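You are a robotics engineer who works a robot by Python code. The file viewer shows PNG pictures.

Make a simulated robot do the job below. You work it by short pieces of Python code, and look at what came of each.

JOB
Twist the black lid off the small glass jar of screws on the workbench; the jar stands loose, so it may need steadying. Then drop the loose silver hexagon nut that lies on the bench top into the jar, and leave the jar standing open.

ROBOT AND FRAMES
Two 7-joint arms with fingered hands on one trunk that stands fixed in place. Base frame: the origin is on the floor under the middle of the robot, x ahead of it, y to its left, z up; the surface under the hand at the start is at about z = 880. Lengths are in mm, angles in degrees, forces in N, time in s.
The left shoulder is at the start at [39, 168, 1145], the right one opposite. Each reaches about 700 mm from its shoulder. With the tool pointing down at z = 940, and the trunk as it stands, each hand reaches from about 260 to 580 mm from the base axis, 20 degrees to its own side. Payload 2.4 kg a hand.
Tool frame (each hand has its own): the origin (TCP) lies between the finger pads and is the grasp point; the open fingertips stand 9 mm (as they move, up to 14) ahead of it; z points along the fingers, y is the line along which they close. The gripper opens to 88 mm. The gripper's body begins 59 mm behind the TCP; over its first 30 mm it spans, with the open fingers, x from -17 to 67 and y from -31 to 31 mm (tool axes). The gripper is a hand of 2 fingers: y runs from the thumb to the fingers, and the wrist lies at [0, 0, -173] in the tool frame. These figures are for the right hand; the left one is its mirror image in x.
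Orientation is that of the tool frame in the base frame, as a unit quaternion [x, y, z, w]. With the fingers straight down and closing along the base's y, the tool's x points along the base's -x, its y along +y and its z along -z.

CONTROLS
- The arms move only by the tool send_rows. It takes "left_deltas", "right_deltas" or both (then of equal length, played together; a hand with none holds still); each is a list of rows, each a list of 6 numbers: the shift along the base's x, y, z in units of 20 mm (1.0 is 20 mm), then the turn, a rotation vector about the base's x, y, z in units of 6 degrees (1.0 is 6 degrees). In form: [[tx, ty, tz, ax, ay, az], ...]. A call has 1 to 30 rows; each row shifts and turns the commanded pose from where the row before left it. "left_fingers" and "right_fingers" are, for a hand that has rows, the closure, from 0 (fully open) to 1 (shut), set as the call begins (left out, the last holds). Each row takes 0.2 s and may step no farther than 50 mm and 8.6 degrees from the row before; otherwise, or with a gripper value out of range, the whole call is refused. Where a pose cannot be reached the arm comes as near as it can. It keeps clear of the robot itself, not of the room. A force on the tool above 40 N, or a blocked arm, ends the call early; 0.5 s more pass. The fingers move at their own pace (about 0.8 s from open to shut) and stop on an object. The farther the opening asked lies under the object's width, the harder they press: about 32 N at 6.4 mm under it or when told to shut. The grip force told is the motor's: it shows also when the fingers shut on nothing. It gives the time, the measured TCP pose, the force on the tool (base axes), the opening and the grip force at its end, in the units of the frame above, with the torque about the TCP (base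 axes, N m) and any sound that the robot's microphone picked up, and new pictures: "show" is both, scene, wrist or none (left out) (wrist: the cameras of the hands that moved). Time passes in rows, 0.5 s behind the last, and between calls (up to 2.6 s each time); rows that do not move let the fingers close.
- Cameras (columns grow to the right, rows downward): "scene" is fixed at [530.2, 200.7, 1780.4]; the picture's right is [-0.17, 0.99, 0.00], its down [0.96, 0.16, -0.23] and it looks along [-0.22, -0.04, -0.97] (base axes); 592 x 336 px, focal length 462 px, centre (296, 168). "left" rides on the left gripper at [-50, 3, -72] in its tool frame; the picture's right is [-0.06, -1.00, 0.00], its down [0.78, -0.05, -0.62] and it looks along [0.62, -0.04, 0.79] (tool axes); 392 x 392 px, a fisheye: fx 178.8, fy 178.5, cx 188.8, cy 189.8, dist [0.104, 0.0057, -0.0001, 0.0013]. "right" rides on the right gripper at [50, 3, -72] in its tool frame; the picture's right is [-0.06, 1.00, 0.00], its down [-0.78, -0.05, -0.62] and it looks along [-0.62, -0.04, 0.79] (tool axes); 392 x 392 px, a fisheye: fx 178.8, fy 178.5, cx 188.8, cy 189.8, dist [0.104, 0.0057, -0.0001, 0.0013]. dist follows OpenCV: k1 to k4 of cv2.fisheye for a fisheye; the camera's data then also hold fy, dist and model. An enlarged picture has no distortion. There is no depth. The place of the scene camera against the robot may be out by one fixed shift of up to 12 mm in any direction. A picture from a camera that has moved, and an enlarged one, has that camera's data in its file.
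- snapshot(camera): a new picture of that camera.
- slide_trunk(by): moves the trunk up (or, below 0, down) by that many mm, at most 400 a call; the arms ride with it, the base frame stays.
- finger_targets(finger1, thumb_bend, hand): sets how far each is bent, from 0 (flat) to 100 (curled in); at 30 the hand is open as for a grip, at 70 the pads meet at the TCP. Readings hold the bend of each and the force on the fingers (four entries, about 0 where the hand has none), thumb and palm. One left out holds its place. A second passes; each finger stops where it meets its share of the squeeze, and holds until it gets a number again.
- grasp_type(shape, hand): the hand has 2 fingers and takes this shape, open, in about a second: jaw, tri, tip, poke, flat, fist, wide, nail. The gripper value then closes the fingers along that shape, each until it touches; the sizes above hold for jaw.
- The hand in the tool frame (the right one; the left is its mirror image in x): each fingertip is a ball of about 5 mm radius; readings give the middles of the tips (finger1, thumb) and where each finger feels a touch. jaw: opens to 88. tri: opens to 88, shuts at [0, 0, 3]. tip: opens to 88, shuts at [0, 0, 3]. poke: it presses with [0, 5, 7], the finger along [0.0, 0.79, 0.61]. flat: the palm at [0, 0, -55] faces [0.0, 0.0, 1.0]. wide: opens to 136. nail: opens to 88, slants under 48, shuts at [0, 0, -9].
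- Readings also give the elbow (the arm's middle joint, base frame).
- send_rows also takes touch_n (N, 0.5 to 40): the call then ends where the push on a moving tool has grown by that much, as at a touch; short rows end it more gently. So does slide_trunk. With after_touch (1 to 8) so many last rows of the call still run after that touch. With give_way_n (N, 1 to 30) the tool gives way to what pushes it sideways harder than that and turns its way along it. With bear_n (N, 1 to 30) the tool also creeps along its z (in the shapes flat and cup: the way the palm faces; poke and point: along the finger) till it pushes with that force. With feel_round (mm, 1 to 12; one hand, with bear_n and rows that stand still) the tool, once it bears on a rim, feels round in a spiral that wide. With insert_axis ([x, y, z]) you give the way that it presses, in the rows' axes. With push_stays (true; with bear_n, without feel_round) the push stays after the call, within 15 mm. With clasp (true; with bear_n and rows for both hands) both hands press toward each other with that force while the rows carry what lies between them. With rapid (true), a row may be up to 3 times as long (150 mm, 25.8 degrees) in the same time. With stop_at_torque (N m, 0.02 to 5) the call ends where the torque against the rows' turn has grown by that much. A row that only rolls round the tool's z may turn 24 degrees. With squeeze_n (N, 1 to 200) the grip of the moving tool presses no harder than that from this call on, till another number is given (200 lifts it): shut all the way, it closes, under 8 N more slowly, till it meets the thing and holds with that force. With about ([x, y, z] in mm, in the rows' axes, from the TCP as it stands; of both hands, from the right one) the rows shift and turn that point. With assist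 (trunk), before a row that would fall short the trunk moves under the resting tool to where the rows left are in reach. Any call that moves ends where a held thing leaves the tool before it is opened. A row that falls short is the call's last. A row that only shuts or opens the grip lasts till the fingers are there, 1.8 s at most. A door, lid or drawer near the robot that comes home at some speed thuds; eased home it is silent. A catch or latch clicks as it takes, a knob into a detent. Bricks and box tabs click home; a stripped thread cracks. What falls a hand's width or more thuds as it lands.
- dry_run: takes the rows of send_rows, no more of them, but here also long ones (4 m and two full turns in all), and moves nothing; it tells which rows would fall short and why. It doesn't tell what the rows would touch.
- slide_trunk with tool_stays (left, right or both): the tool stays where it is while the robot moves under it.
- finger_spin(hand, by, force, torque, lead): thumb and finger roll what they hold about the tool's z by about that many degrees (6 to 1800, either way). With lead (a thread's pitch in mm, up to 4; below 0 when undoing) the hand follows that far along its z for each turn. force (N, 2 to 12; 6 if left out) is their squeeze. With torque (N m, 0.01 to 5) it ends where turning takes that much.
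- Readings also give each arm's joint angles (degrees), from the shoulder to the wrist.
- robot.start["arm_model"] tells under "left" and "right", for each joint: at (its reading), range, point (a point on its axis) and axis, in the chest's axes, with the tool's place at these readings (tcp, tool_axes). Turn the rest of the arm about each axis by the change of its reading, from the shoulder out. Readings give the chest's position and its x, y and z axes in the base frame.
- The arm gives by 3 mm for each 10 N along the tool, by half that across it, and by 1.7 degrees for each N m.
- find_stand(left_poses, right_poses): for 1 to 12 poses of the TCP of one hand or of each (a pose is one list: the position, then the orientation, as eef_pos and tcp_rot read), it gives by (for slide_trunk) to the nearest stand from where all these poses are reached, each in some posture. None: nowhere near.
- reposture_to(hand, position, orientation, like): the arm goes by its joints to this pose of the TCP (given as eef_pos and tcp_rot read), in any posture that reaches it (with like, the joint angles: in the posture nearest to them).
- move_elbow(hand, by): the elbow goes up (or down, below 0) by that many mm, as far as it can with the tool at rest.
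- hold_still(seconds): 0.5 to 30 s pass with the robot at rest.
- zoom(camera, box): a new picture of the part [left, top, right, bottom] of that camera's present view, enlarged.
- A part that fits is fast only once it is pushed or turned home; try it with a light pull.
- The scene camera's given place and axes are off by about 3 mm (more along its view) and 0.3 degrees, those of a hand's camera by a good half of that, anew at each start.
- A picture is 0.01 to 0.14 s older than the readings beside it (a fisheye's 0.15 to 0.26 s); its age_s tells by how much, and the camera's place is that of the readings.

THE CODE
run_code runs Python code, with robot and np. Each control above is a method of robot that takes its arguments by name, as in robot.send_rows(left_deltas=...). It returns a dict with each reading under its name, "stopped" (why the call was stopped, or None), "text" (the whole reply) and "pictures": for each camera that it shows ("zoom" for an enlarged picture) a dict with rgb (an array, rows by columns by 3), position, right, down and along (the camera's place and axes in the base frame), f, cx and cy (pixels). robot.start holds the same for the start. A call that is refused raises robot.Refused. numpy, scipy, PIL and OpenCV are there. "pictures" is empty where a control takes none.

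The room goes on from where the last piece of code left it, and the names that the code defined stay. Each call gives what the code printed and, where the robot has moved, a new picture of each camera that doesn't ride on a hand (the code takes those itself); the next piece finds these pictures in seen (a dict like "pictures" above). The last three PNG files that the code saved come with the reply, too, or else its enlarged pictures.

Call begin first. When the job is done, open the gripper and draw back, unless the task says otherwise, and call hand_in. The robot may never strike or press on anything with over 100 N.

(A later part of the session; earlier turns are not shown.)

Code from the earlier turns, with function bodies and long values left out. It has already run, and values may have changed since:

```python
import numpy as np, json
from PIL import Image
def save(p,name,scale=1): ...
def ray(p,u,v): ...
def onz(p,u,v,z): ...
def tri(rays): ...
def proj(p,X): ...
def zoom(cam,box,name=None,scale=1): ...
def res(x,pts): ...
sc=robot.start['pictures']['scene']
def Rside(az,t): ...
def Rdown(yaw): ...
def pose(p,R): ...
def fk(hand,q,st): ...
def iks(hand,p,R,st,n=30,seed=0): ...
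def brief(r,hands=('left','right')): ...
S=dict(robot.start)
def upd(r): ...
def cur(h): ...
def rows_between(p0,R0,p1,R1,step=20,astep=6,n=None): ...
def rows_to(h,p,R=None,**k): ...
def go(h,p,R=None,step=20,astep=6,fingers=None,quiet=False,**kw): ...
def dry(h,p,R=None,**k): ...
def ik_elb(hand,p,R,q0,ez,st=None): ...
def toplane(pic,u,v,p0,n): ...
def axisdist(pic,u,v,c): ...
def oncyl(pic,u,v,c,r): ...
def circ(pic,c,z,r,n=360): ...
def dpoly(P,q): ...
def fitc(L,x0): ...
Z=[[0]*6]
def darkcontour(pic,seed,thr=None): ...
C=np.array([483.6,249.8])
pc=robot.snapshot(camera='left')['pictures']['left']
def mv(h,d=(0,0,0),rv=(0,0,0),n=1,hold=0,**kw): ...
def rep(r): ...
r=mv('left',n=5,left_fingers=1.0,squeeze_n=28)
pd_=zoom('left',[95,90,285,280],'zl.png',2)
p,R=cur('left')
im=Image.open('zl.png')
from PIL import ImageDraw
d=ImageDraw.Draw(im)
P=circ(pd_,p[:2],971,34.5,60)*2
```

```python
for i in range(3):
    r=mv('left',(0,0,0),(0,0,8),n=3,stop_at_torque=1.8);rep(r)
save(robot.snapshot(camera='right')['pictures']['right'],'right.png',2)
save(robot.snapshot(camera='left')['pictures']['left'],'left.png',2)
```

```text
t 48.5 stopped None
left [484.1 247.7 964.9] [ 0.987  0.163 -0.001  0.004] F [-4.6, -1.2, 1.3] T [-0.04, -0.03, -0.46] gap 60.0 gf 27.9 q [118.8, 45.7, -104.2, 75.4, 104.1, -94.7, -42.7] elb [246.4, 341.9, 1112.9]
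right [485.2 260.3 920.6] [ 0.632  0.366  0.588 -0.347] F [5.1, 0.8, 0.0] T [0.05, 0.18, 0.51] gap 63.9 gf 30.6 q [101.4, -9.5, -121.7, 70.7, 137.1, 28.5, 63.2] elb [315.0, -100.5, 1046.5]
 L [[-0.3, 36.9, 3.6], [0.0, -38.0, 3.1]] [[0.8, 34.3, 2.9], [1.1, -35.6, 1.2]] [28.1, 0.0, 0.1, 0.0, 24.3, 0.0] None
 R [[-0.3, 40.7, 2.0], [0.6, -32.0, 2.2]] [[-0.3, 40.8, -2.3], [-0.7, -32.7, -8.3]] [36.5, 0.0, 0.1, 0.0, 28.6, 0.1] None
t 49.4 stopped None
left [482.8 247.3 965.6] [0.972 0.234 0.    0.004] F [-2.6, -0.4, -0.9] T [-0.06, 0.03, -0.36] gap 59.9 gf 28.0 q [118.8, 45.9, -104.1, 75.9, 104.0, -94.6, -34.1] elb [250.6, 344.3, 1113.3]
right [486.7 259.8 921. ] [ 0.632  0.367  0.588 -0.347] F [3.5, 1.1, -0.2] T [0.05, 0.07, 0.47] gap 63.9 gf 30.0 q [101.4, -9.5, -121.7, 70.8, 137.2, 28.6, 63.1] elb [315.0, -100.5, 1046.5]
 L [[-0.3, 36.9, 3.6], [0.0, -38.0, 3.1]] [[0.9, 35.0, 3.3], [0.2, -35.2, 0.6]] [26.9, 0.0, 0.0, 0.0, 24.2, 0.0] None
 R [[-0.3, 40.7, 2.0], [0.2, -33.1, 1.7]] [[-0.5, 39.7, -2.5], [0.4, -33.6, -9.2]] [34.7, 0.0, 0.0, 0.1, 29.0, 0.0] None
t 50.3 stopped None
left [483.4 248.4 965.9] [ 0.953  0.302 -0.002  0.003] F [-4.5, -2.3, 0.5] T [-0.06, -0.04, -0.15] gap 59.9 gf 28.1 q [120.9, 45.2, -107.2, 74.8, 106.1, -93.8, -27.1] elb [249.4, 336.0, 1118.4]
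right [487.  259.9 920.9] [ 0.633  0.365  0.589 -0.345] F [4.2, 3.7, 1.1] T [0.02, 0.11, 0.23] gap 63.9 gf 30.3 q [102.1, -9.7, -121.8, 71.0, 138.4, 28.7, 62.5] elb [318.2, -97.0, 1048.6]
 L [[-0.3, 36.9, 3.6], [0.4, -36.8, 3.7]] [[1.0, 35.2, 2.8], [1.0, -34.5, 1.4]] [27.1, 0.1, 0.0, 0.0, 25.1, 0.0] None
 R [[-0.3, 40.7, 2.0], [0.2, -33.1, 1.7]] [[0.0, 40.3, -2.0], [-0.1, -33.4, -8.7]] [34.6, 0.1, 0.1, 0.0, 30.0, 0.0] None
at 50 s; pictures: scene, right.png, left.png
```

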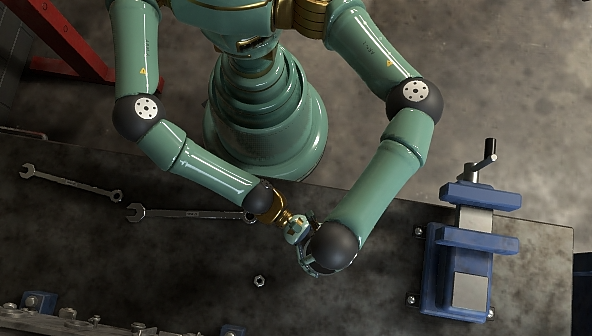

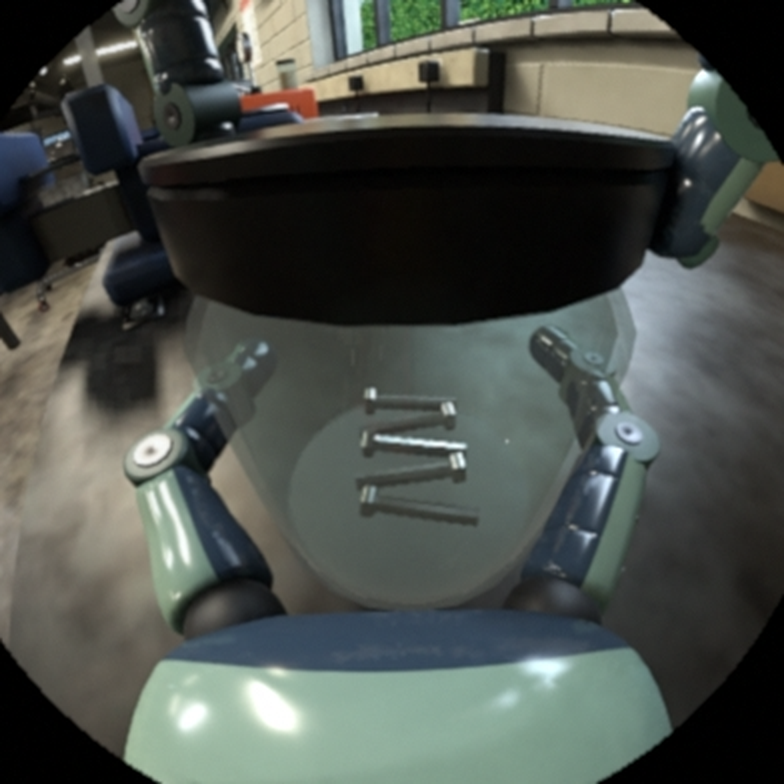

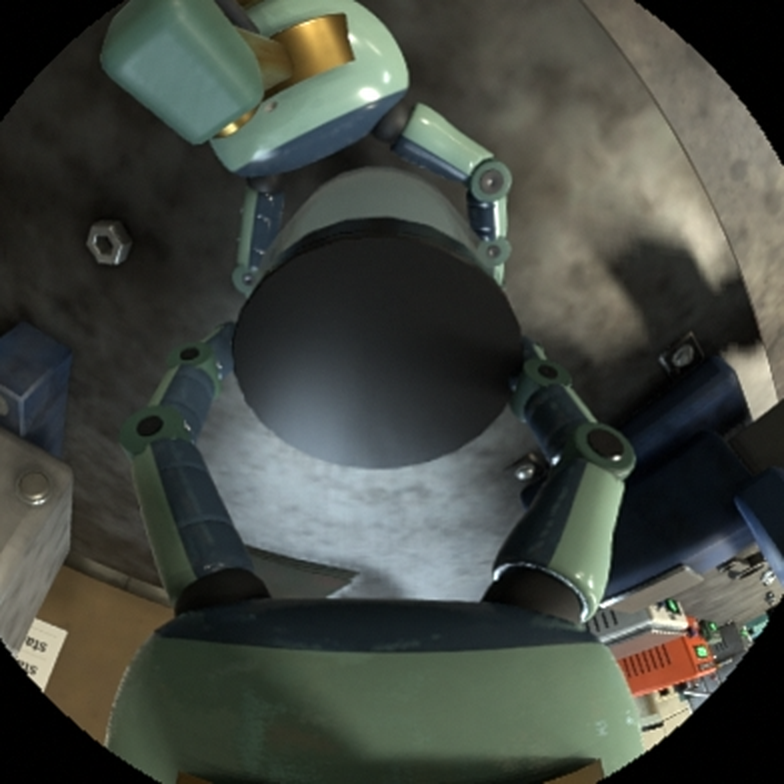

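```python
r=mv('left',(-0.8,-0.5,0),n=3,left_fingers=1.0,squeeze_n=14);rep(r)
r=mv('left',(0,0,0.3),(0,0,36),n=8,hold=2,stop_at_torque=1.0);rep(r)
r=mv('left',(0,0,0.3),(0,0,36),n=8,hold=2,stop_at_torque=1.0);rep(r)
save(robot.snapshot(camera='right')['pictures']['right'],'right.png',2)
save(robot.snapshot(camera='left')['pictures']['left'],'left.png',2)
```

```text
t 51.4 stopped None
left [482.4 248.1 966.1] [ 0.953  0.303 -0.002  0.005] F [-1.8, -2.5, 0.2] T [-0.03, -0.02, -0.21] gap 62.0 gf 14.7 q [121.0, 45.5, -107.1, 75.5, 106.0, -93.7, -26.6] elb [247.5, 338.7, 1117.4]
right [486.7 259.1 920.8] [ 0.632  0.366  0.59  -0.344] F [2.0, 2.5, 0.4] T [-0.01, 0.02, 0.23] gap 63.8 gf 30.3 q [102.2, -9.8, -122.0, 71.3, 138.8, 29.1, 62.1] elb [318.2, -97.0, 1048.6]
 L [[-0.3, 36.9, 3.6], [-0.1, -38.5, 2.7]] [[1.1, 35.0, 3.4], [0.4, -36.1, 0.6]] [16.7, 0.0, 0.1, 0.0, 13.5, 0.0] None
 R [[-0.3, 40.7, 2.0], [0.2, -33.1, 1.7]] [[-0.2, 40.1, -1.8], [-0.1, -34.3, -9.2]] [33.1, 0.0, 0.0, 0.0, 30.4, 0.1] None
t 53.5 stopped None
left [485.3 248.  966.2] [0.81  0.586 0.001 0.002] F [0.4, -4.7, 1.0] T [-0.03, 0.0, -0.03] gap 62.4 gf 13.9 q [122.1, 44.9, -109.6, 75.5, 106.9, -92.4, 9.8] elb [245.4, 339.7, 1121.0]
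right [486.4 259.3 920.7] [ 0.633  0.364  0.591 -0.342] F [0.6, 4.4, 0.9] T [-0.06, -0.05, 0.05] gap 63.5 gf 29.8 q [102.1, -10.0, -122.2, 71.2, 139.3, 29.4, 61.8] elb [316.8, -97.7, 1049.0]
 L [[0.0, 38.5, 2.4], [-0.1, -38.5, 2.7]] [[1.4, 35.9, 2.6], [0.6, -36.0, 1.0]] [15.3, 0.1, 0.0, 0.1, 13.8, 0.0] [0.12, -4.07, 1.77]
 R [[-0.3, 40.7, 2.0], [0.2, -33.1, 1.7]] [[-0.3, 39.7, -0.6], [0.1, -34.3, -8.9]] [31.8, 0.0, 0.0, 0.0, 31.3, 0.0] [0.37, 3.17, 0.63]
t 55.6 stopped None
left [484.4 247.7 966.7] [0.589 0.808 0.001 0.003] F [3.4, -4.3, 0.3] T [-0.04, -0.03, -0.06] gap 62.4 gf 13.7 q [122.4, 45.0, -109.9, 75.6, 106.9, -92.2, 45.7] elb [248.6, 343.8, 1123.0]
right [484.9 260.8 920.4] [ 0.632  0.366  0.591 -0.342] F [-1.8, 4.6, 1.5] T [-0.1, -0.13, -0.01] gap 63.1 gf 30.4 q [102.3, -10.0, -122.3, 71.4, 139.6, 29.7, 61.5] elb [316.8, -97.7, 1049.0]
 L [[0.0, 38.5, 2.4], [-0.1, -38.5, 2.7]] [[0.8, 36.2, 2.7], [1.5, -35.7, 1.3]] [15.8, 0.1, 0.0, 0.0, 13.7, 0.1] [2.38, -3.64, -0.42]
 R [[0.3, 40.5, 3.5], [0.2, -33.1, 1.7]] [[0.4, 38.3, -1.5], [-0.1, -34.3, -9.0]] [30.2, 0.0, 0.1, 0.1, 32.0, 0.0] [-3.06, 3.91, 0.79]
at 56 s; pictures: scene, right.png, left.png
```

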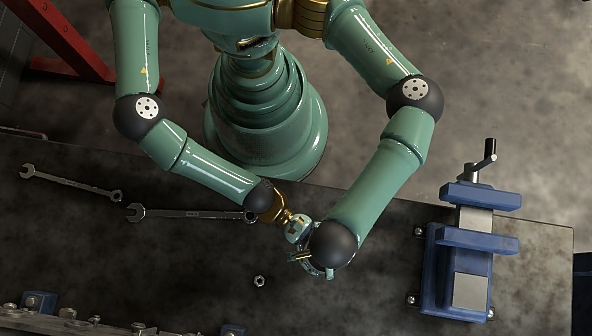

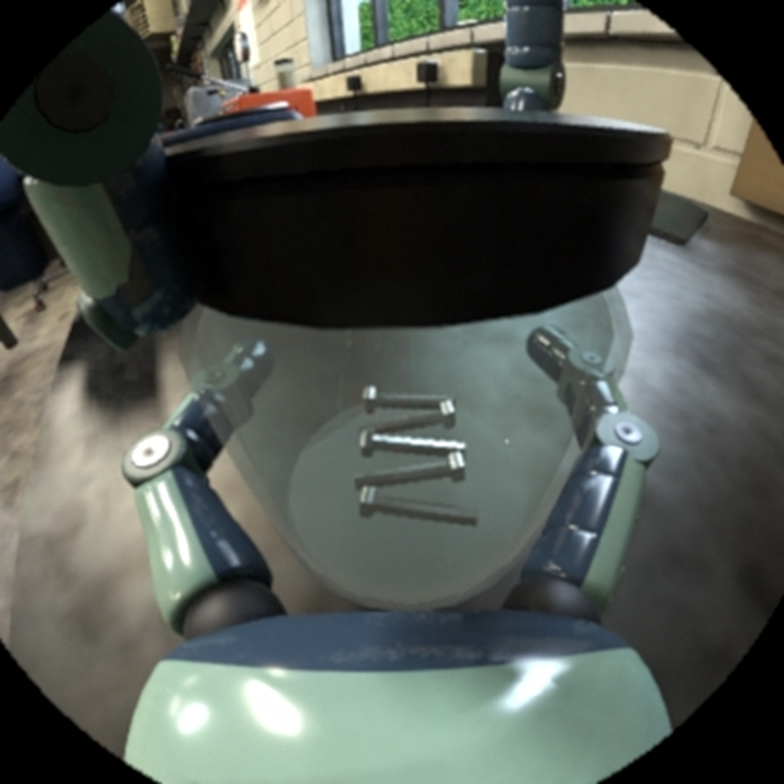

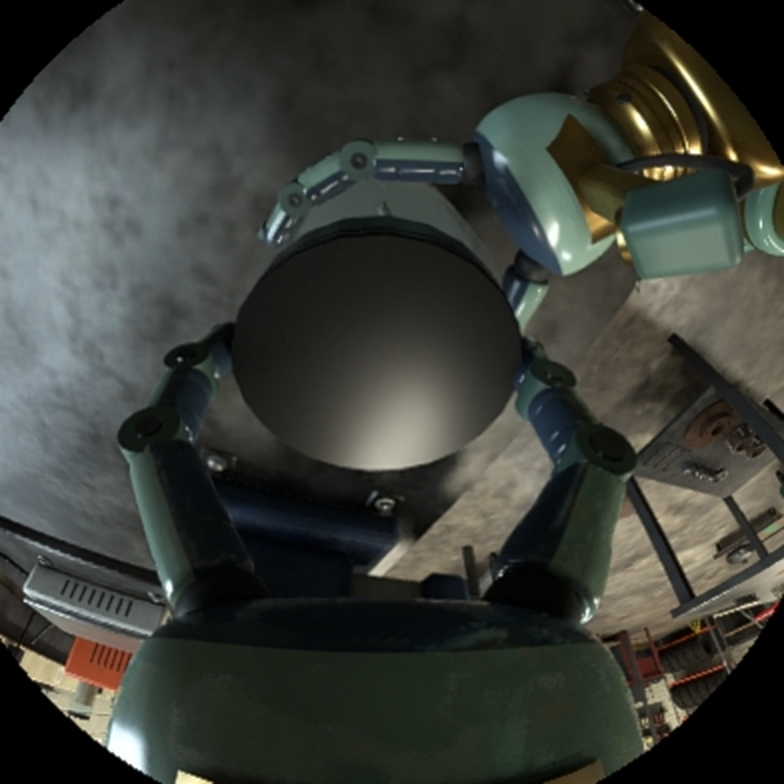

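```python
def stroke():
    r=mv('left',n=3,left_fingers=0.03)
    r=mv('left',(0,0,0),(0,0,-96),n=12,hold=1,touch_n=6);brief(r,('left',))
    if r['stopped']: return r
    r=mv('left',n=5,left_fingers=1.0,squeeze_n=7)
    r=mv('left',n=3,left_fingers=1.0,squeeze_n=11);rep(r)
    r=mv('left',(0,0,0.8),(0,0,96),n=18,hold=2,stop_at_torque=1.0);rep(r)
    return r
r=stroke()
save(robot.snapshot(camera='right')['pictures']['right'],'right.png',2)
```

```text
t 60.9 stopped None
left [483.7 248.4 965.1] [ 0.995  0.103 -0.001  0.003] F [0.5, -0.3, 0.9] T [0.0, 0.05, -0.02] gap 83.7 gf 0.1 q [119.1, 45.8, -103.8, 75.6, 104.0, -95.3, -49.5] elb [250.9, 344.2, 1110.3]
t 63.6 stopped None
left [483.9 248.4 965.1] [ 0.995  0.102 -0.001  0.003] F [-1.1, -0.4, 0.5] T [-0.02, -0.03, -0.08] gap 65.5 gf 11.2 q [119.1, 45.8, -103.8, 75.5, 104.0, -95.3, -49.5] elb [250.9, 344.2, 1110.3]
right [485.8 259.8 920.4] [ 0.633  0.364  0.591 -0.342] F [0.7, -0.3, -0.6] T [0.02, -0.01, 0.1] gap 63.1 gf 30.2 q [102.6, -9.7, -122.2, 71.7, 139.7, 29.6, 61.6] elb [317.9, -98.7, 1047.6]
 L [[-0.2, 36.7, 4.0], [-0.4, -38.9, 2.9]] [[1.0, 33.6, 3.6], [-1.3, -35.9, 1.9]] [10.2, 0.0, 0.0, 0.1, 9.9, 0.0] [0.05, -0.14, 0.08]
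 R [[0.0, 41.3, 2.0], [0.2, -33.1, 1.7]] [[0.3, 39.4, -0.3], [0.3, -33.3, -9.1]] [31.2, 0.1, 0.1, 0.1, 28.8, 0.0] [-0.07, 0.32, 0.08]
t 67.7 stopped None
left [484.6 248.2 967.4] [0.588 0.809 0.001 0.004] F [2.3, -2.3, 2.4] T [-0.01, 0.01, -0.07] gap 65.3 gf 11.2 q [121.5, 45.3, -108.4, 75.7, 106.2, -92.8, 46.1] elb [247.9, 340.7, 1120.8]
right [484.9 260.3 920.8] [ 0.633  0.364  0.591 -0.343] F [-1.5, 1.7, 0.2] T [-0.01, -0.08, 0.04] gap 63.1 gf 30.4 q [102.1, -9.9, -122.2, 71.4, 139.4, 29.6, 61.7] elb [314.1, -98.8, 1049.0]
 L [[-0.1, 38.7, 4.6], [-0.2, -38.6, 3.6]] [[1.4, 34.7, 4.0], [-0.9, -34.2, 1.8]] [11.5, 0.0, 0.0, 0.0, 8.9, 0.1] [2.79, -2.38, 2.09]
 R [[-0.6, 39.6, 1.8], [0.2, -33.1, 1.7]] [[-0.1, 39.9, 0.0], [-0.2, -34.0, -9.5]] [30.0, 0.1, 0.0, 0.0, 31.3, 0.0] [-1.93, 2.58, 0.15]
at 68 s; pictures: scene, right.png
```

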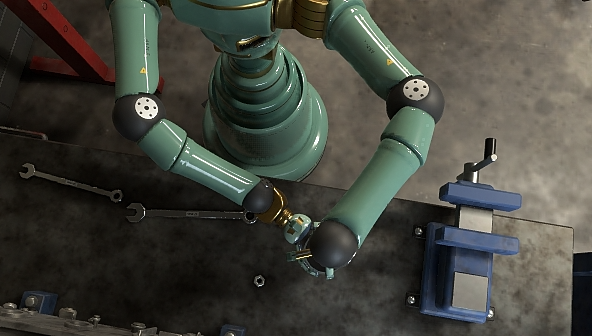

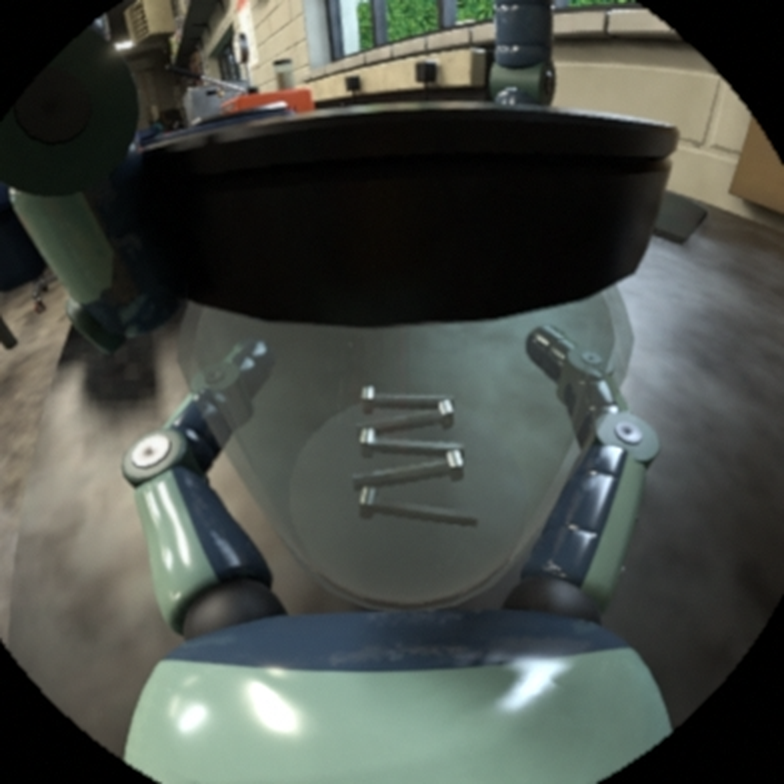

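```python
def stroke(up0=0.5,up=1.1):
    r=mv('left',n=3,left_fingers=0.03)
    r=mv('left',(0,0,up0),(0,0,-96),n=12,hold=1,touch_n=6);brief(r,('left',))
    if r['stopped']: return r
    r=mv('left',n=5,left_fingers=1.0,squeeze_n=7)
    r=mv('left',n=3,left_fingers=1.0,squeeze_n=11)
    r=mv('left',(0,0,up),(0,0,96),n=18,hold=2,stop_at_torque=1.0);rep(r)
    return r
r=stroke()
r=mv('left',(0,0,4),n=6,hold=0,touch_n=3);rep(r)
save(robot.snapshot(camera='right')['pictures']['right'],'right.png',2)
```

```text
t 72.6 stopped None
left [482.6 248.4 966.7] [ 0.995  0.104 -0.002  0.004] F [-0.4, -0.9, 0.3] T [0.01, -0.01, 0.02] gap 85.3 gf 0.0 q [118.5, 45.8, -102.6, 75.3, 103.6, -95.9, -49.4] elb [253.3, 339.2, 1107.3]
t 79.5 stopped None
left [482.7 247.6 968.2] [ 0.59   0.808 -0.002  0.001] F [2.9, -3.5, -0.4] T [-0.01, -0.06, -0.01] gap 61.7 gf 11.1 q [120.9, 45.3, -107.0, 75.3, 105.7, -93.8, 45.8] elb [246.0, 342.1, 1117.0]
right [486.5 260.6 919.7] [ 0.634  0.364  0.591 -0.341] F [-2.4, 2.4, 1.5] T [-0.06, -0.09, -0.05] gap 62.7 gf 29.8 q [102.1, -10.0, -122.3, 71.4, 139.7, 29.8, 61.4] elb [315.8, -100.0, 1048.2]
 L [[-0.2, 37.0, 3.1], [0.0, -37.4, 2.9]] [[-0.1, 34.2, 2.8], [0.5, -34.4, 2.2]] [12.0, 0.0, 0.1, 0.1, 9.5, 0.0] [3.33, -3.3, -0.22]
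 R [[0.5, 40.3, 1.7], [0.2, -33.1, 1.7]] [[-0.1, 39.1, 0.2], [0.7, -34.3, -10.1]] [29.9, 0.1, 0.0, 0.0, 32.3, 0.0] [-2.67, 2.6, 0.95]
t 81.2 stopped None
left [483.9 247.5 971.1] [ 0.591  0.807 -0.002  0.001] F [3.0, -1.7, -0.6] T [-0.01, -0.01, -0.05] gap 61.6 gf 11.3 q [121.2, 45.1, -106.7, 75.0, 105.9, -94.5, 45.6] elb [248.4, 339.6, 1122.3]
right [486.9 260.1 919.7] [ 0.633  0.364  0.591 -0.342] F [-2.4, 0.9, 0.7] T [-0.03, -0.09, -0.05] gap 62.7 gf 30.1 q [102.1, -9.9, -122.3, 71.5, 139.6, 29.8, 61.5] elb [316.7, -98.8, 1049.2]
 L [[-0.2, 37.0, 3.1], [0.0, -37.4, 2.9]] [[0.4, 33.9, 3.3], [0.2, -33.6, 1.7]] [11.7, 0.1, 0.0, 0.1, 9.7, 0.1] None
 R [[0.5, 40.3, 1.7], [0.2, -33.1, 1.7]] [[0.7, 39.6, -0.2], [-0.1, -33.2, -9.7]] [30.3, 0.0, 0.0, 0.0, 32.2, 0.0] None
at 81 s; pictures: scene, right.png
```

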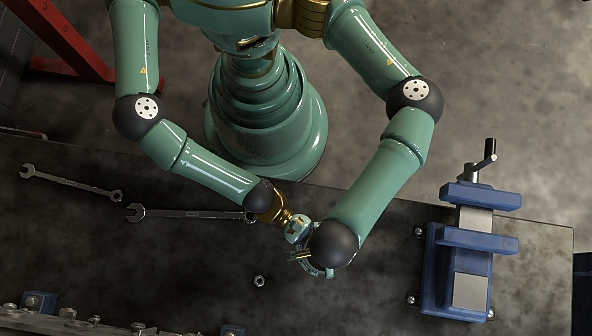

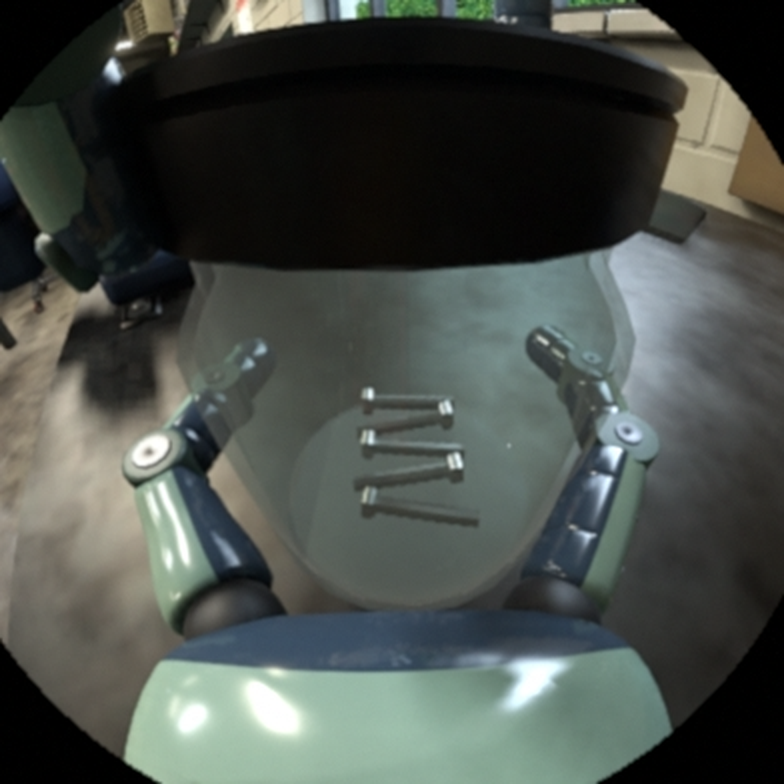

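```python
r=mv('left',(1,-1,12),n=8,touch_n=4);rep(r)
if not r['stopped']:
    r=mv('left',(0,0,45),n=8,touch_n=4);rep(r)
save(robot.snapshot(camera='right')['pictures']['right'],'right.png',2)
save(robot.snapshot(camera='left')['pictures']['left'],'left.png',2)
for P in ([425,345,890],[420,335,890],[490,355,890],[560,300,890]):
    print(P);dry('left',P,Rdown(-90))
```

```text
t 83.1 stopped None
left [484.7 249.  983.1] [ 0.592  0.806 -0.003  0.001] F [0.3, 0.5, -1.1] T [0.0, 0.0, 0.02] gap 61.4 gf 11.2 q [122.0, 44.3, -106.1, 73.4, 106.2, -96.2, 44.9] elb [248.7, 336.4, 1123.9]
right [486.8 260.5 921.2] [ 0.634  0.363  0.592 -0.342] F [0.1, 0.7, 0.5] T [0.01, -0.04, 0.03] gap 63.1 gf 30.3 q [102.1, -9.8, -122.2, 71.4, 139.4, 29.7, 61.7] elb [316.3, -96.5, 1049.3]
 L [[0.2, 36.6, 2.6], [0.0, -37.4, 2.9]] [[-1.1, 33.5, 3.1], [0.3, -35.2, 2.8]] [10.7, 0.1, 0.0, 0.1, 10.6, 0.0] None
 R [[0.3, 41.0, 1.4], [0.2, -33.1, 1.7]] [[0.1, 38.4, -0.4], [-0.1, -33.5, -9.9]] [31.6, 0.0, 0.0, 0.1, 30.5, 0.1] None
t 85.3 stopped None
left [ 482.9  248.  1028.5] [ 0.592  0.806 -0.003  0.001] F [1.1, 1.1, 0.1] T [-0.03, 0.04, 0.01] gap 61.4 gf 11.3 q [127.2, 41.4, -106.6, 67.9, 109.1, -101.4, 42.6] elb [247.5, 327.8, 1143.0]
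right [486.7 260.6 921.2] [ 0.633  0.363  0.592 -0.342] F [0.0, -0.2, 0.2] T [0.01, -0.02, 0.01] gap 63.1 gf 30.0 q [102.3, -9.8, -122.2, 71.6, 139.6, 29.7, 61.6] elb [316.3, -96.5, 1049.3]
 L [[0.2, 36.6, 2.6], [0.0, -37.4, 2.9]] [[0.4, 34.1, 3.1], [-0.1, -35.5, 2.9]] [10.5, 0.0, 0.0, 0.0, 10.8, 0.0] None
 R [[0.3, 41.0, 1.4], [0.2, -33.1, 1.7]] [[0.2, 38.5, -0.2], [0.4, -33.7, -10.1]] [31.5, 0.0, 0.0, 0.0, 30.7, 0.0] None
[425, 345, 890]
every row is in reach
left fingertips at the last pose, as now bent (base frame): [[463.0, 345.0, 888.0], [390.0, 344.0, 887.0]]
[420, 335, 890]
every row is in reach
left fingertips at the last pose, as now bent (base frame): [[457.0, 335.0, 888.0], [384.0, 335.0, 887.0]]
[490, 355, 890]
every row is in reach
left fingertips at the last pose, as now bent (base frame): [[528.0, 355.0, 888.0], [455.0, 354.0, 887.0]]
[560, 300, 890]
every row is in reach
left fingertips at the last pose, as now bent (base frame): [[598.0, 300.0, 888.0], [525.0, 299.0, 887.0]]
at 85 s; pictures: scene, right.png, left.png
```

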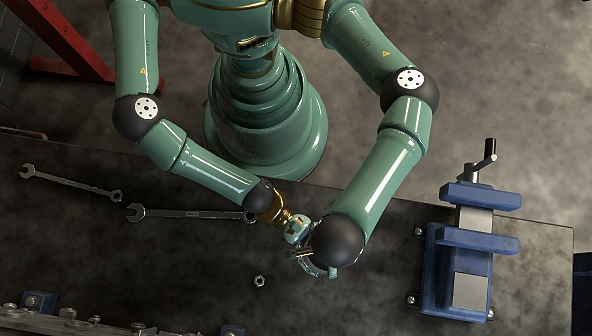

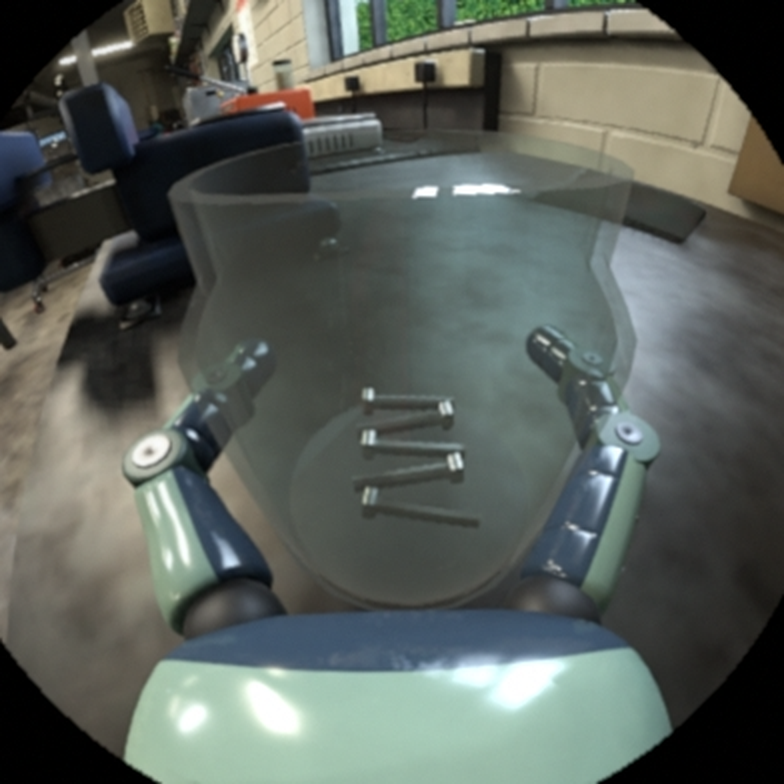

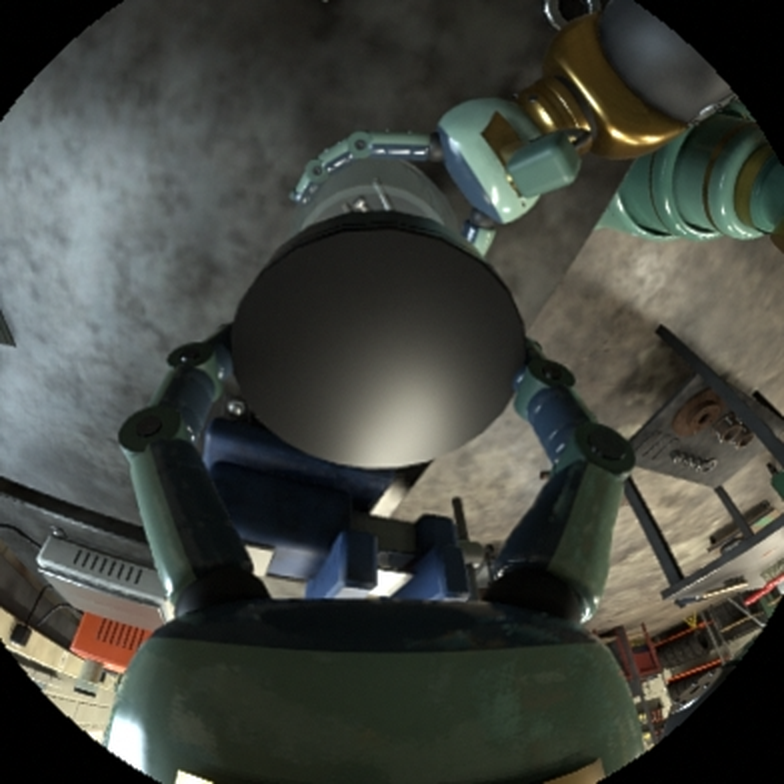

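```python
p0,R0=cur('left')
for P,y in (([552,335],0),([545,345],0),([560,320],0)):
    rows=rows_between(p0,R0,np.r_[P,1020],Rdown(y))+rows_between(np.r_[P,1020],Rdown(y),np.r_[P,886],Rdown(y))
    print(P,robot.dry_run(left_deltas=rows)['text'])
    print(ik_elb('left',np.r_[P,890],Rdown(y),[110,40,-100,50,100,-80,110],1080))
```

```text
[552, 335] left hand would fall short: row 10, 11, 12, 13 (row 10: the arm is stretched; short by 5.0 mm and 2.0 degrees; the last pose is in reach with the trunk moved by -50.0 mm; with assist the robot looks for a place from which the rows are in reach)
left fingertips at the last pose, as now bent (base frame): [[553.0, 371.0, 883.0], [553.0, 298.0, 883.0]]
(array([ 109.,   18., -183.,   17.,  179.,  -83.,   71.]), -36, array([ 311.,  253., 1064.]), np.float64(4.8))
[545, 345] left hand would fall short: row 11, 12, 13 (row 11: the arm is stretched; short by 11.0 mm and 6.0 degrees; another posture of the arm reaches the last pose; with assist the robot looks for a place from which the rows are in reach)
left fingertips at the last pose, as now bent (base frame): [[546.0, 381.0, 883.0], [547.0, 308.0, 883.0]]
(array([ 110.,   20., -184.,   20.,  180.,  -82.,   70.]), -37, array([ 308.,  259., 1071.]), np.float64(0.7))
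[560, 320] left hand would fall short: row 10, 11, 12, 13 (row 10: the arm is stretched; short by 8.0 mm and 5.0 degrees; no clear posture reaches the last pose from here; it does with the tool turned by [21.0, -21.0, 0.0] degrees about the base axes; with assist the robot looks for a place from which the rows are in reach)
left fingertips at the last pose, as now bent (base frame): [[561.0, 355.0, 883.0], [561.0, 282.0, 883.0]]
(array([ 106.,   21., -146.,   15.,  144.,  -85.,   78.]), 1, array([ 313.,  249., 1058.]), np.float64(13.5))
at 85 s; pictures: scene
```

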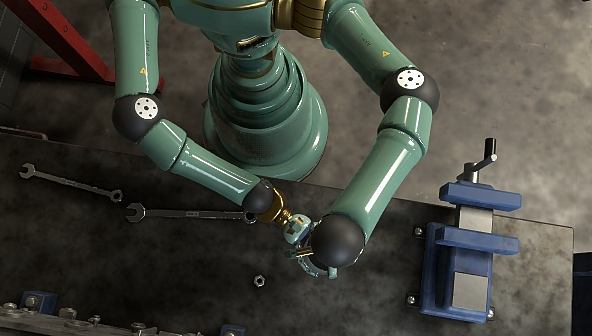

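```python
r=mv('right',n=4,right_fingers=1.0,squeeze_n=8)
r=mv('right',n=4,right_fingers=1.0,squeeze_n=2);rep(r)
r=mv('right',n=4,right_fingers=0.35);rep(r)
r=mv('right',n=4,right_fingers=0.0);brief(r,('right',))
save(robot.snapshot(camera='right')['pictures']['right'],'right.png',2)
```

```text
t 87.8 stopped None
left [ 482.8  248.1 1028.4] [ 0.591  0.807 -0.003  0.001] F [-0.1, -0.3, 0.4] T [0.02, 0.0, 0.0] gap 61.4 gf 10.7 q [127.2, 41.4, -106.6, 67.9, 109.1, -101.4, 42.6] elb [247.5, 327.8, 1143.0]
right [486.6 260.5 921.2] [ 0.634  0.363  0.592 -0.342] F [-0.3, -0.4, 0.2] T [0.04, 0.01, 0.0] gap 69.4 gf 1.9 q [102.3, -9.7, -122.2, 71.6, 139.6, 29.7, 61.6] elb [316.3, -96.5, 1049.3]
 L [[0.2, 36.6, 2.6], [0.0, -37.4, 2.9]] [[-0.5, 34.4, 2.5], [0.4, -35.1, 2.9]] [10.6, 0.0, 0.1, 0.0, 10.8, 0.1] [0.06, -0.03, 0.03]
 R [[0.3, 38.2, 3.8], [0.2, -41.5, 2.7]] [[-0.6, 34.3, -0.2], [0.7, -38.3, -7.7]] [2.4, 0.0, 0.0, 0.0, 2.4, 0.1] [-0.14, -0.1, 0.18]
t 89.4 stopped None
left [ 482.9  248.1 1028.4] [ 0.591  0.807 -0.003  0.001] F [0.5, 0.4, 0.2] T [0.02, 0.01, 0.02] gap 61.4 gf 11.2 q [127.2, 41.4, -106.6, 67.9, 109.1, -101.4, 42.6] elb [247.5, 327.8, 1143.0]
right [486.7 260.5 921.2] [ 0.634  0.363  0.592 -0.342] F [-0.2, -0.2, 0.6] T [0.0, -0.01, 0.03] gap 87.3 gf 0.0 q [102.3, -9.8, -122.2, 71.6, 139.6, 29.7, 61.6] elb [316.3, -96.5, 1049.3]
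 L [[0.2, 36.6, 2.6], [0.0, -37.4, 2.9]] [[0.5, 34.8, 3.1], [0.2, -35.4, 3.2]] [10.6, 0.0, 0.0, 0.1, 10.6, 0.0] [-0.09, -0.14, -0.09]
 R [[0.5, 50.4, 4.3], [-0.2, -49.7, 3.6]] None [0.1, 0.0, 0.1, 0.1, 0.1, 0.0] [-0.11, -0.18, -0.11]
t 90.8 stopped None
right [486.7 260.6 921.3] [ 0.634  0.363  0.592 -0.342] F [-0.1, 0.4, -0.2] T [0.0, 0.01, -0.02] gap 136.1 gf 0.0 q [102.3, -9.8, -122.2, 71.6, 139.6, 29.7, 61.6] elb [316.3, -96.5, 1049.3]
at 91 s; pictures: scene, right.png
```

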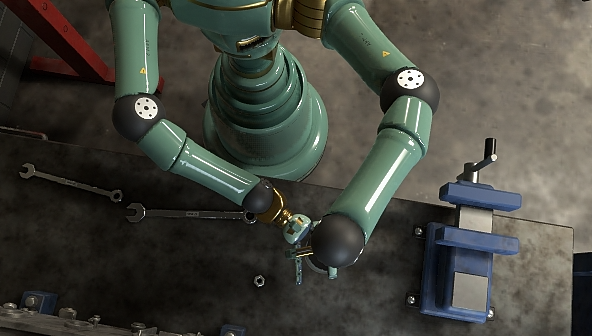

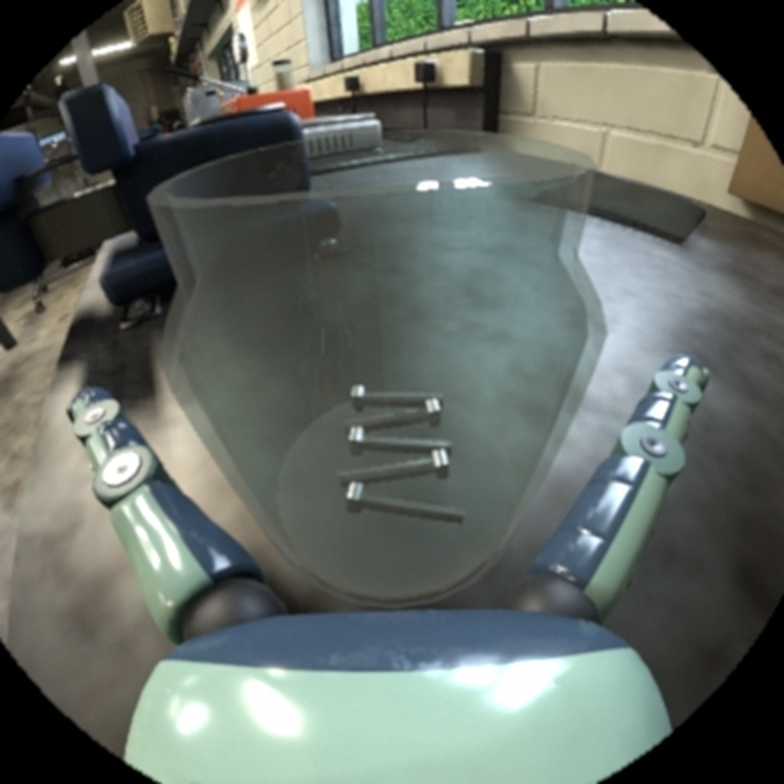

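```python
p,R=cur('right')
r=go('right',p-R.apply([0,0,85])+[0,0,10],R,step=8,touch_n=4)
r=go('right',[420,120,1020],R,step=20)
dry('right',[420,10,1110],R)
```

```text
t 94.7 stopped None
right [441.7 185.3 936.1] [ 0.634  0.363  0.592 -0.342] F [-0.5, -0.9, 0.4] T [-0.05, 0.04, 0.0] gap 136.1 gf 0.1 q [110.8, 5.4, -125.2, 101.2, 145.4, 41.5, 53.2] elb [323.6, -171.8, 1089.0]
t 96.4 stopped None
right [ 422.6  121.4 1020.4] [ 0.634  0.363  0.591 -0.342] F [0.3, 0.3, -0.1] T [-0.02, 0.02, -0.04] gap 136.1 gf 0.0 q [128.8, 20.4, -124.6, 119.2, 152.0, 36.7, 53.7] elb [286.3, -237.6, 1159.8]
every row is in reach
right fingertips at the last pose, as now bent (base frame): [[476.0, -38.0, 1110.0], [350.0, 33.0, 1110.0]]
at 96 s; pictures: scene
```

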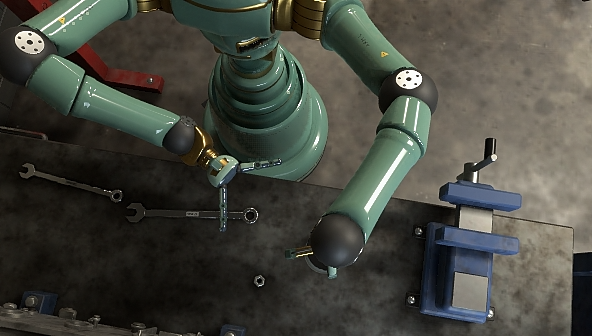

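```python
r=go('right',[420,10,1110],R,step=20)
p0,R0=cur('left')
for P,y in (([525,348],0),([520,348],-20)):
    rows=rows_between(p0,R0,np.r_[P,1005],Rdown(y))+rows_between(np.r_[P,1005],Rdown(y),np.r_[P,886],Rdown(y))
    print(P,robot.dry_run(left_deltas=rows)['text'])
    print(ik_elb('left',np.r_[P,890],Rdown(y),[110,40,-100,50,100,-80,110],1070))
for uv in [(428,225),(424,260),(420,312),(418,232),(410,300)]: print(onz(sc,*uv,880),onz(sc,*uv,900))
```

```text
t 99.0 stopped None
right [ 420.3   11.  1110.7] [ 0.633  0.364  0.591 -0.344] F [0.0, -0.3, -0.4] T [-0.01, -0.02, -0.04] gap 136.1 gf 0.0 q [140.7, 48.0, -122.3, 124.9, 146.7, 11.3, 58.5] elb [206.4, -352.6, 1171.9]
[525, 348] every row is in reach
left fingertips at the last pose, as now bent (base frame): [[524.0, 385.0, 885.0], [525.0, 312.0, 885.0]]
(array([ 106.,   40., -108.,   40.,  104.,  -87.,   89.]), 28, array([ 276.,  318., 1070.]), np.float64(0.0))
[520, 348] every row is in reach
left fingertips at the last pose, as now bent (base frame): [[532.0, 383.0, 885.0], [508.0, 314.0, 885.0]]
(array([ 106.,   42., -106.,   44.,  102.,  -87.,   71.]), 28, array([ 270.,  326., 1070.]), np.float64(0.0))
[392.56645276 438.10927419 880.        ] [395.62361729 432.83585628 900.        ]
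[460.49816942 437.38203477 880.        ] [462.04641089 432.12477056 900.        ]
[556.68199271 439.92292785 880.        ] [556.09376541 434.60922443 900.        ]
[409.30595644 420.35948942 880.        ] [411.99129726 415.48033594 900.        ]
[538.31556861 419.12252409 880.        ] [538.13530276 414.27084652 900.        ]
at 99 s; pictures: scene
```

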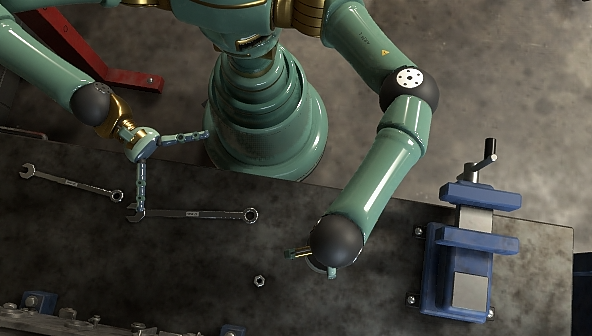

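```python
r=go('left',[522,346,1008],Rdown(15),step=10,astep=6)
r=go('left',[525,346,930],Rdown(15),step=6,touch_n=4)
save(robot.snapshot(camera='left')['pictures']['left'],'left.png',2)
```

```text
t 103.2 stopped None
left [ 523.   345.5 1011.8] [-0.133  0.991  0.001 -0.001] F [0.3, -0.5, -0.9] T [0.02, 0.06, 0.0] gap 61.4 gf 10.9 q [119.3, 32.7, -111.9, 28.3, 106.9, -101.4, 98.9] elb [280.0, 294.7, 1126.9]
t 107.6 stopped None
left [523.3 346.1 928.7] [-0.133  0.991  0.002  0.   ] F [0.3, -0.3, -0.3] T [-0.05, 0.01, 0.05] gap 61.4 gf 11.1 q [114.2, 40.2, -115.2, 43.9, 108.7, -89.3, 105.9] elb [269.5, 323.5, 1095.3]
at 108 s; pictures: scene, left.png
```

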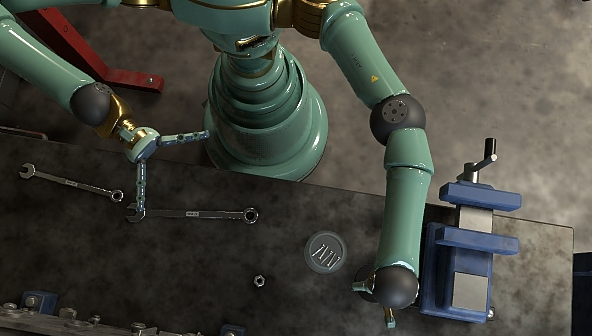

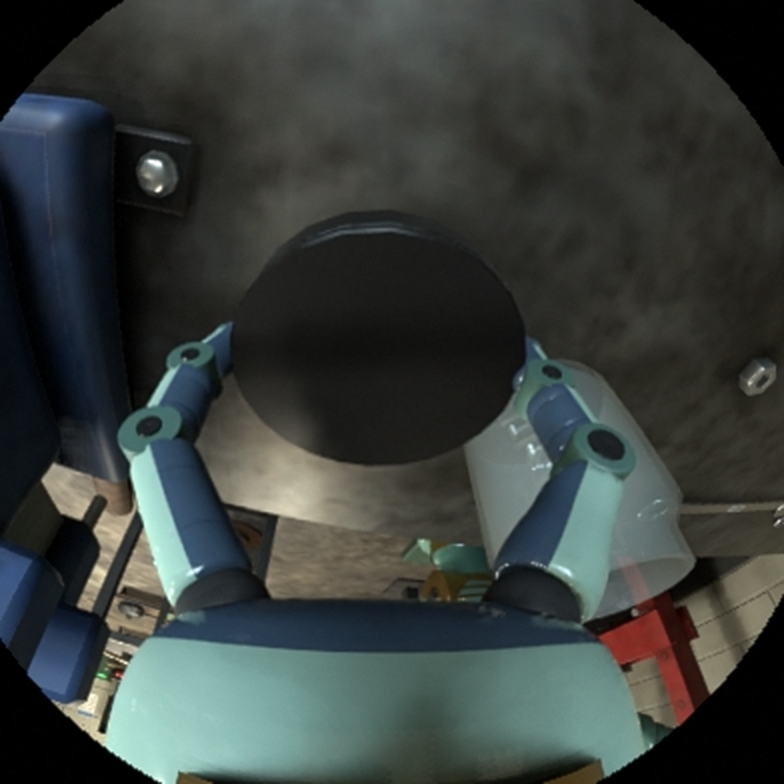

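```python
r=mv('left',(0,0,-28),n=7,touch_n=3);brief(r,('left',))
if not r['stopped']:
    r=mv('left',(0,0,-18),n=15,touch_n=2.5);rep(r)
r=upd(robot.hold_still(seconds=0.6));print(r['left_mean force'],r['left_eef_pos'])
save(robot.snapshot(camera='left')['pictures']['left'],'left.png',2)
```

```text
t 109.4 stopped None
left [523.1 345.1 901. ] [-0.132  0.991  0.001 -0.001] F [0.2, 0.2, 0.3] T [0.0, -0.01, -0.06] gap 61.4 gf 11.4 q [111.2, 41.3, -114.7, 46.2, 107.9, -86.0, 107.2] elb [269.7, 328.1, 1084.3]
t 112.4 stopped stopped in row 13 (left hand): the force on the tool changed by as much as was asked; the commanded pose now lies on the row's line, as far along as the tool got
left [523.2 346.3 888.8] [-0.132  0.991  0.002 -0.001] F [-0.3, 0.5, 1.1] T [0.04, 0.01, 0.03] gap 60.9 gf 11.3 q [109.5, 41.5, -114.2, 46.2, 107.4, -84.6, 107.1] elb [272.6, 329.1, 1077.4]
right [ 420.4   11.1 1110.7] [ 0.633  0.362  0.592 -0.342] F [-1.3, 0.0, -0.1] T [0.02, -0.02, 0.02] gap 136.1 gf 0.0 q [141.0, 47.9, -122.4, 124.9, 146.9, 11.2, 58.5] elb [204.1, -354.7, 1174.4]
 L [[0.2, 36.6, 2.6], [0.0, -37.8, 3.0]] [[0.1, 34.4, 2.8], [0.1, -35.0, 2.3]] [11.1, 0.1, 0.0, 0.0, 11.0, 0.0] None
 R [[0.7, 71.9, -12.4], [0.4, -72.8, -14.5]] None [0.0, 0.1, 0.0, 0.0, 0.0, 0.1] None
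[0.08, 0.19, 0.49] [523.2, 346.4, 888.8]
at 113 s; pictures: scene, left.png
```

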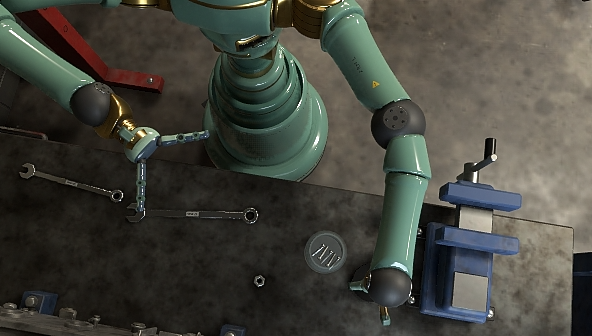

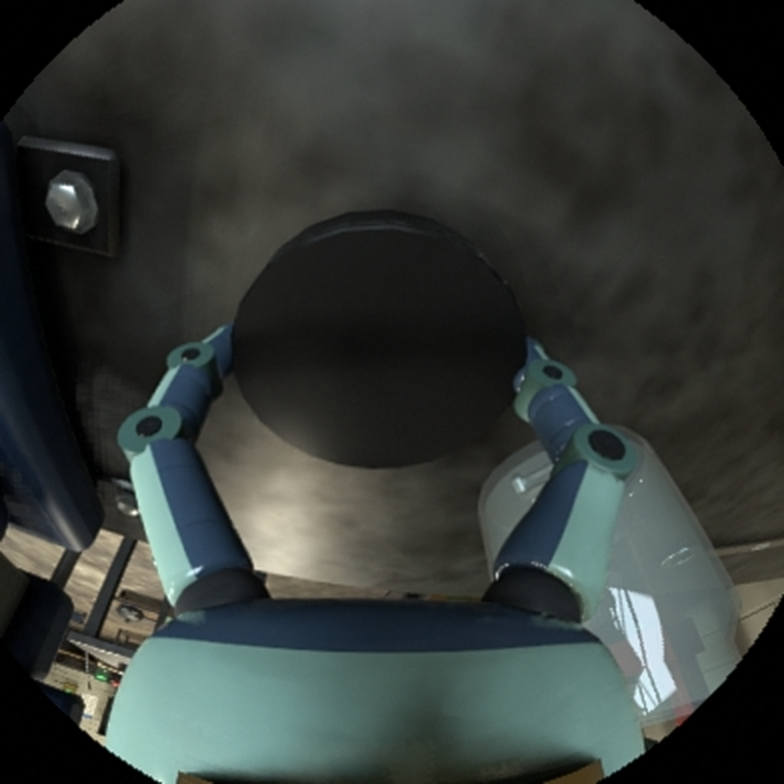

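```python
r=mv('left',n=3,left_fingers=1.0,squeeze_n=3)
r=mv('left',n=4,left_fingers=0.08);brief(r,('left',))
r=mv('left',(0,0,30),n=6,touch_n=4);brief(r,('left',))
r=go('left',[515,335,1020],step=15)
save(robot.snapshot(camera='left')['pictures']['left'],'left.png',2)
print(robot.find_stand(left_poses=[pose([551,141,884],Rdown(y)) for y in (-30,0,30)]+[pose([551,141,1000],Rdown(0)),pose([484,252,1000],Rdown(0))])['text'])
print(robot.find_stand(right_poses=[pose([551,141,884],Rdown(y)) for y in (0,)])['text'])
```

```text
t 115.8 stopped None
left [523.2 346.5 888.7] [-0.133  0.991  0.001 -0.001] F [-0.7, 0.0, -0.2] T [0.03, 0.01, 0.0] gap 79.8 gf 0.1 q [109.5, 41.6, -114.2, 46.2, 107.4, -84.6, 107.1] elb [272.6, 329.1, 1077.4]
t 117.5 stopped None
left [523.7 346.1 919. ] [-0.133  0.991  0.002  0.   ] F [0.5, 0.9, 0.2] T [0.01, 0.02, -0.01] gap 79.8 gf 0.1 q [112.3, 40.5, -113.0, 44.3, 107.0, -88.8, 106.5] elb [270.1, 323.7, 1089.2]
t 119.4 stopped None
left [ 514.7  336.3 1021.6] [-0.133  0.991  0.002  0.   ] F [0.1, -0.1, 0.1] T [-0.03, 0.02, -0.03] gap 79.8 gf 0.1 q [122.1, 36.0, -109.4, 36.9, 105.2, -102.9, 104.4] elb [269.3, 305.5, 1131.9]
by: None
by: None
at 119 s; pictures: scene, left.png
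```

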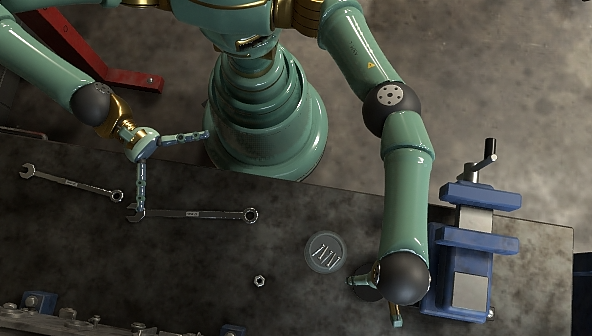

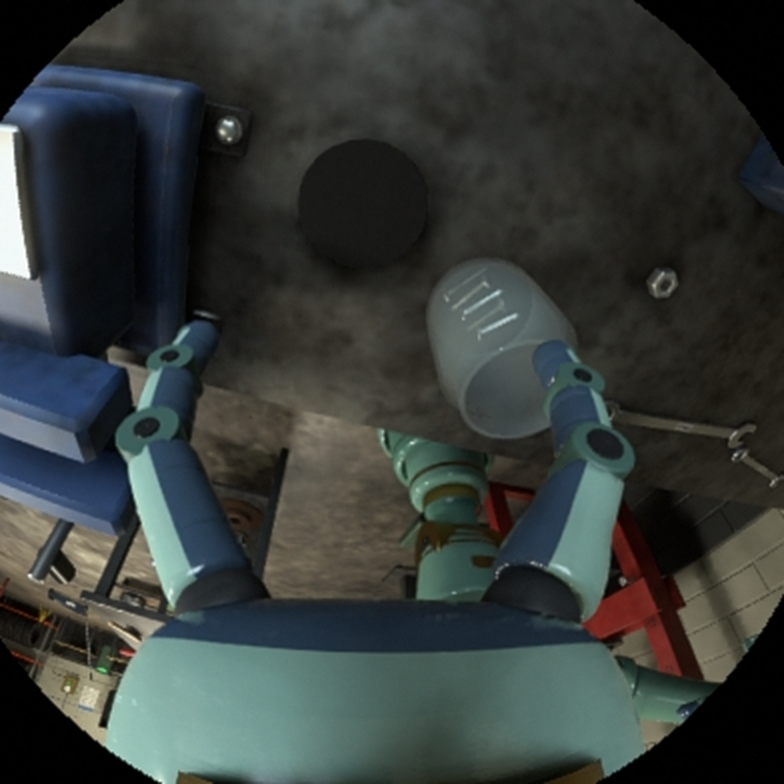

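```python
zs2=zoom('scene',[130,240,300,336],'zs.png',2)
p0,R0=cur('left')
for y in (0,-60,-120):
    W=[([490,170,1010],y),([540,145,940],y),([551,141,884],y)]
    rows=[];a,b=p0,R0
    for P,yy in W:
        rows+=rows_between(a,b,P,Rdown(yy),step=30,astep=8);a,b=np.array(P,float),Rdown(yy)
    print(y,len(rows),robot.dry_run(left_deltas=rows[:30])['text'])
pr=robot.snapshot(camera='right')['pictures']['right'];save(pr,'right.png',2)
```

```text
0 11 every row is in reach
left fingertips at the last pose, as now bent (base frame): [[552.0, 186.0, 879.0], [551.0, 93.0, 879.0]]
-60 15 every row is in reach
left fingertips at the last pose, as now bent (base frame): [[591.0, 163.0, 878.0], [510.0, 117.0, 879.0]]
-120 22 every row is in reach
left fingertips at the last pose, as now bent (base frame): [[590.0, 116.0, 879.0], [510.0, 164.0, 879.0]]
at 119 s; pictures: scene, zs.png, right.png
```

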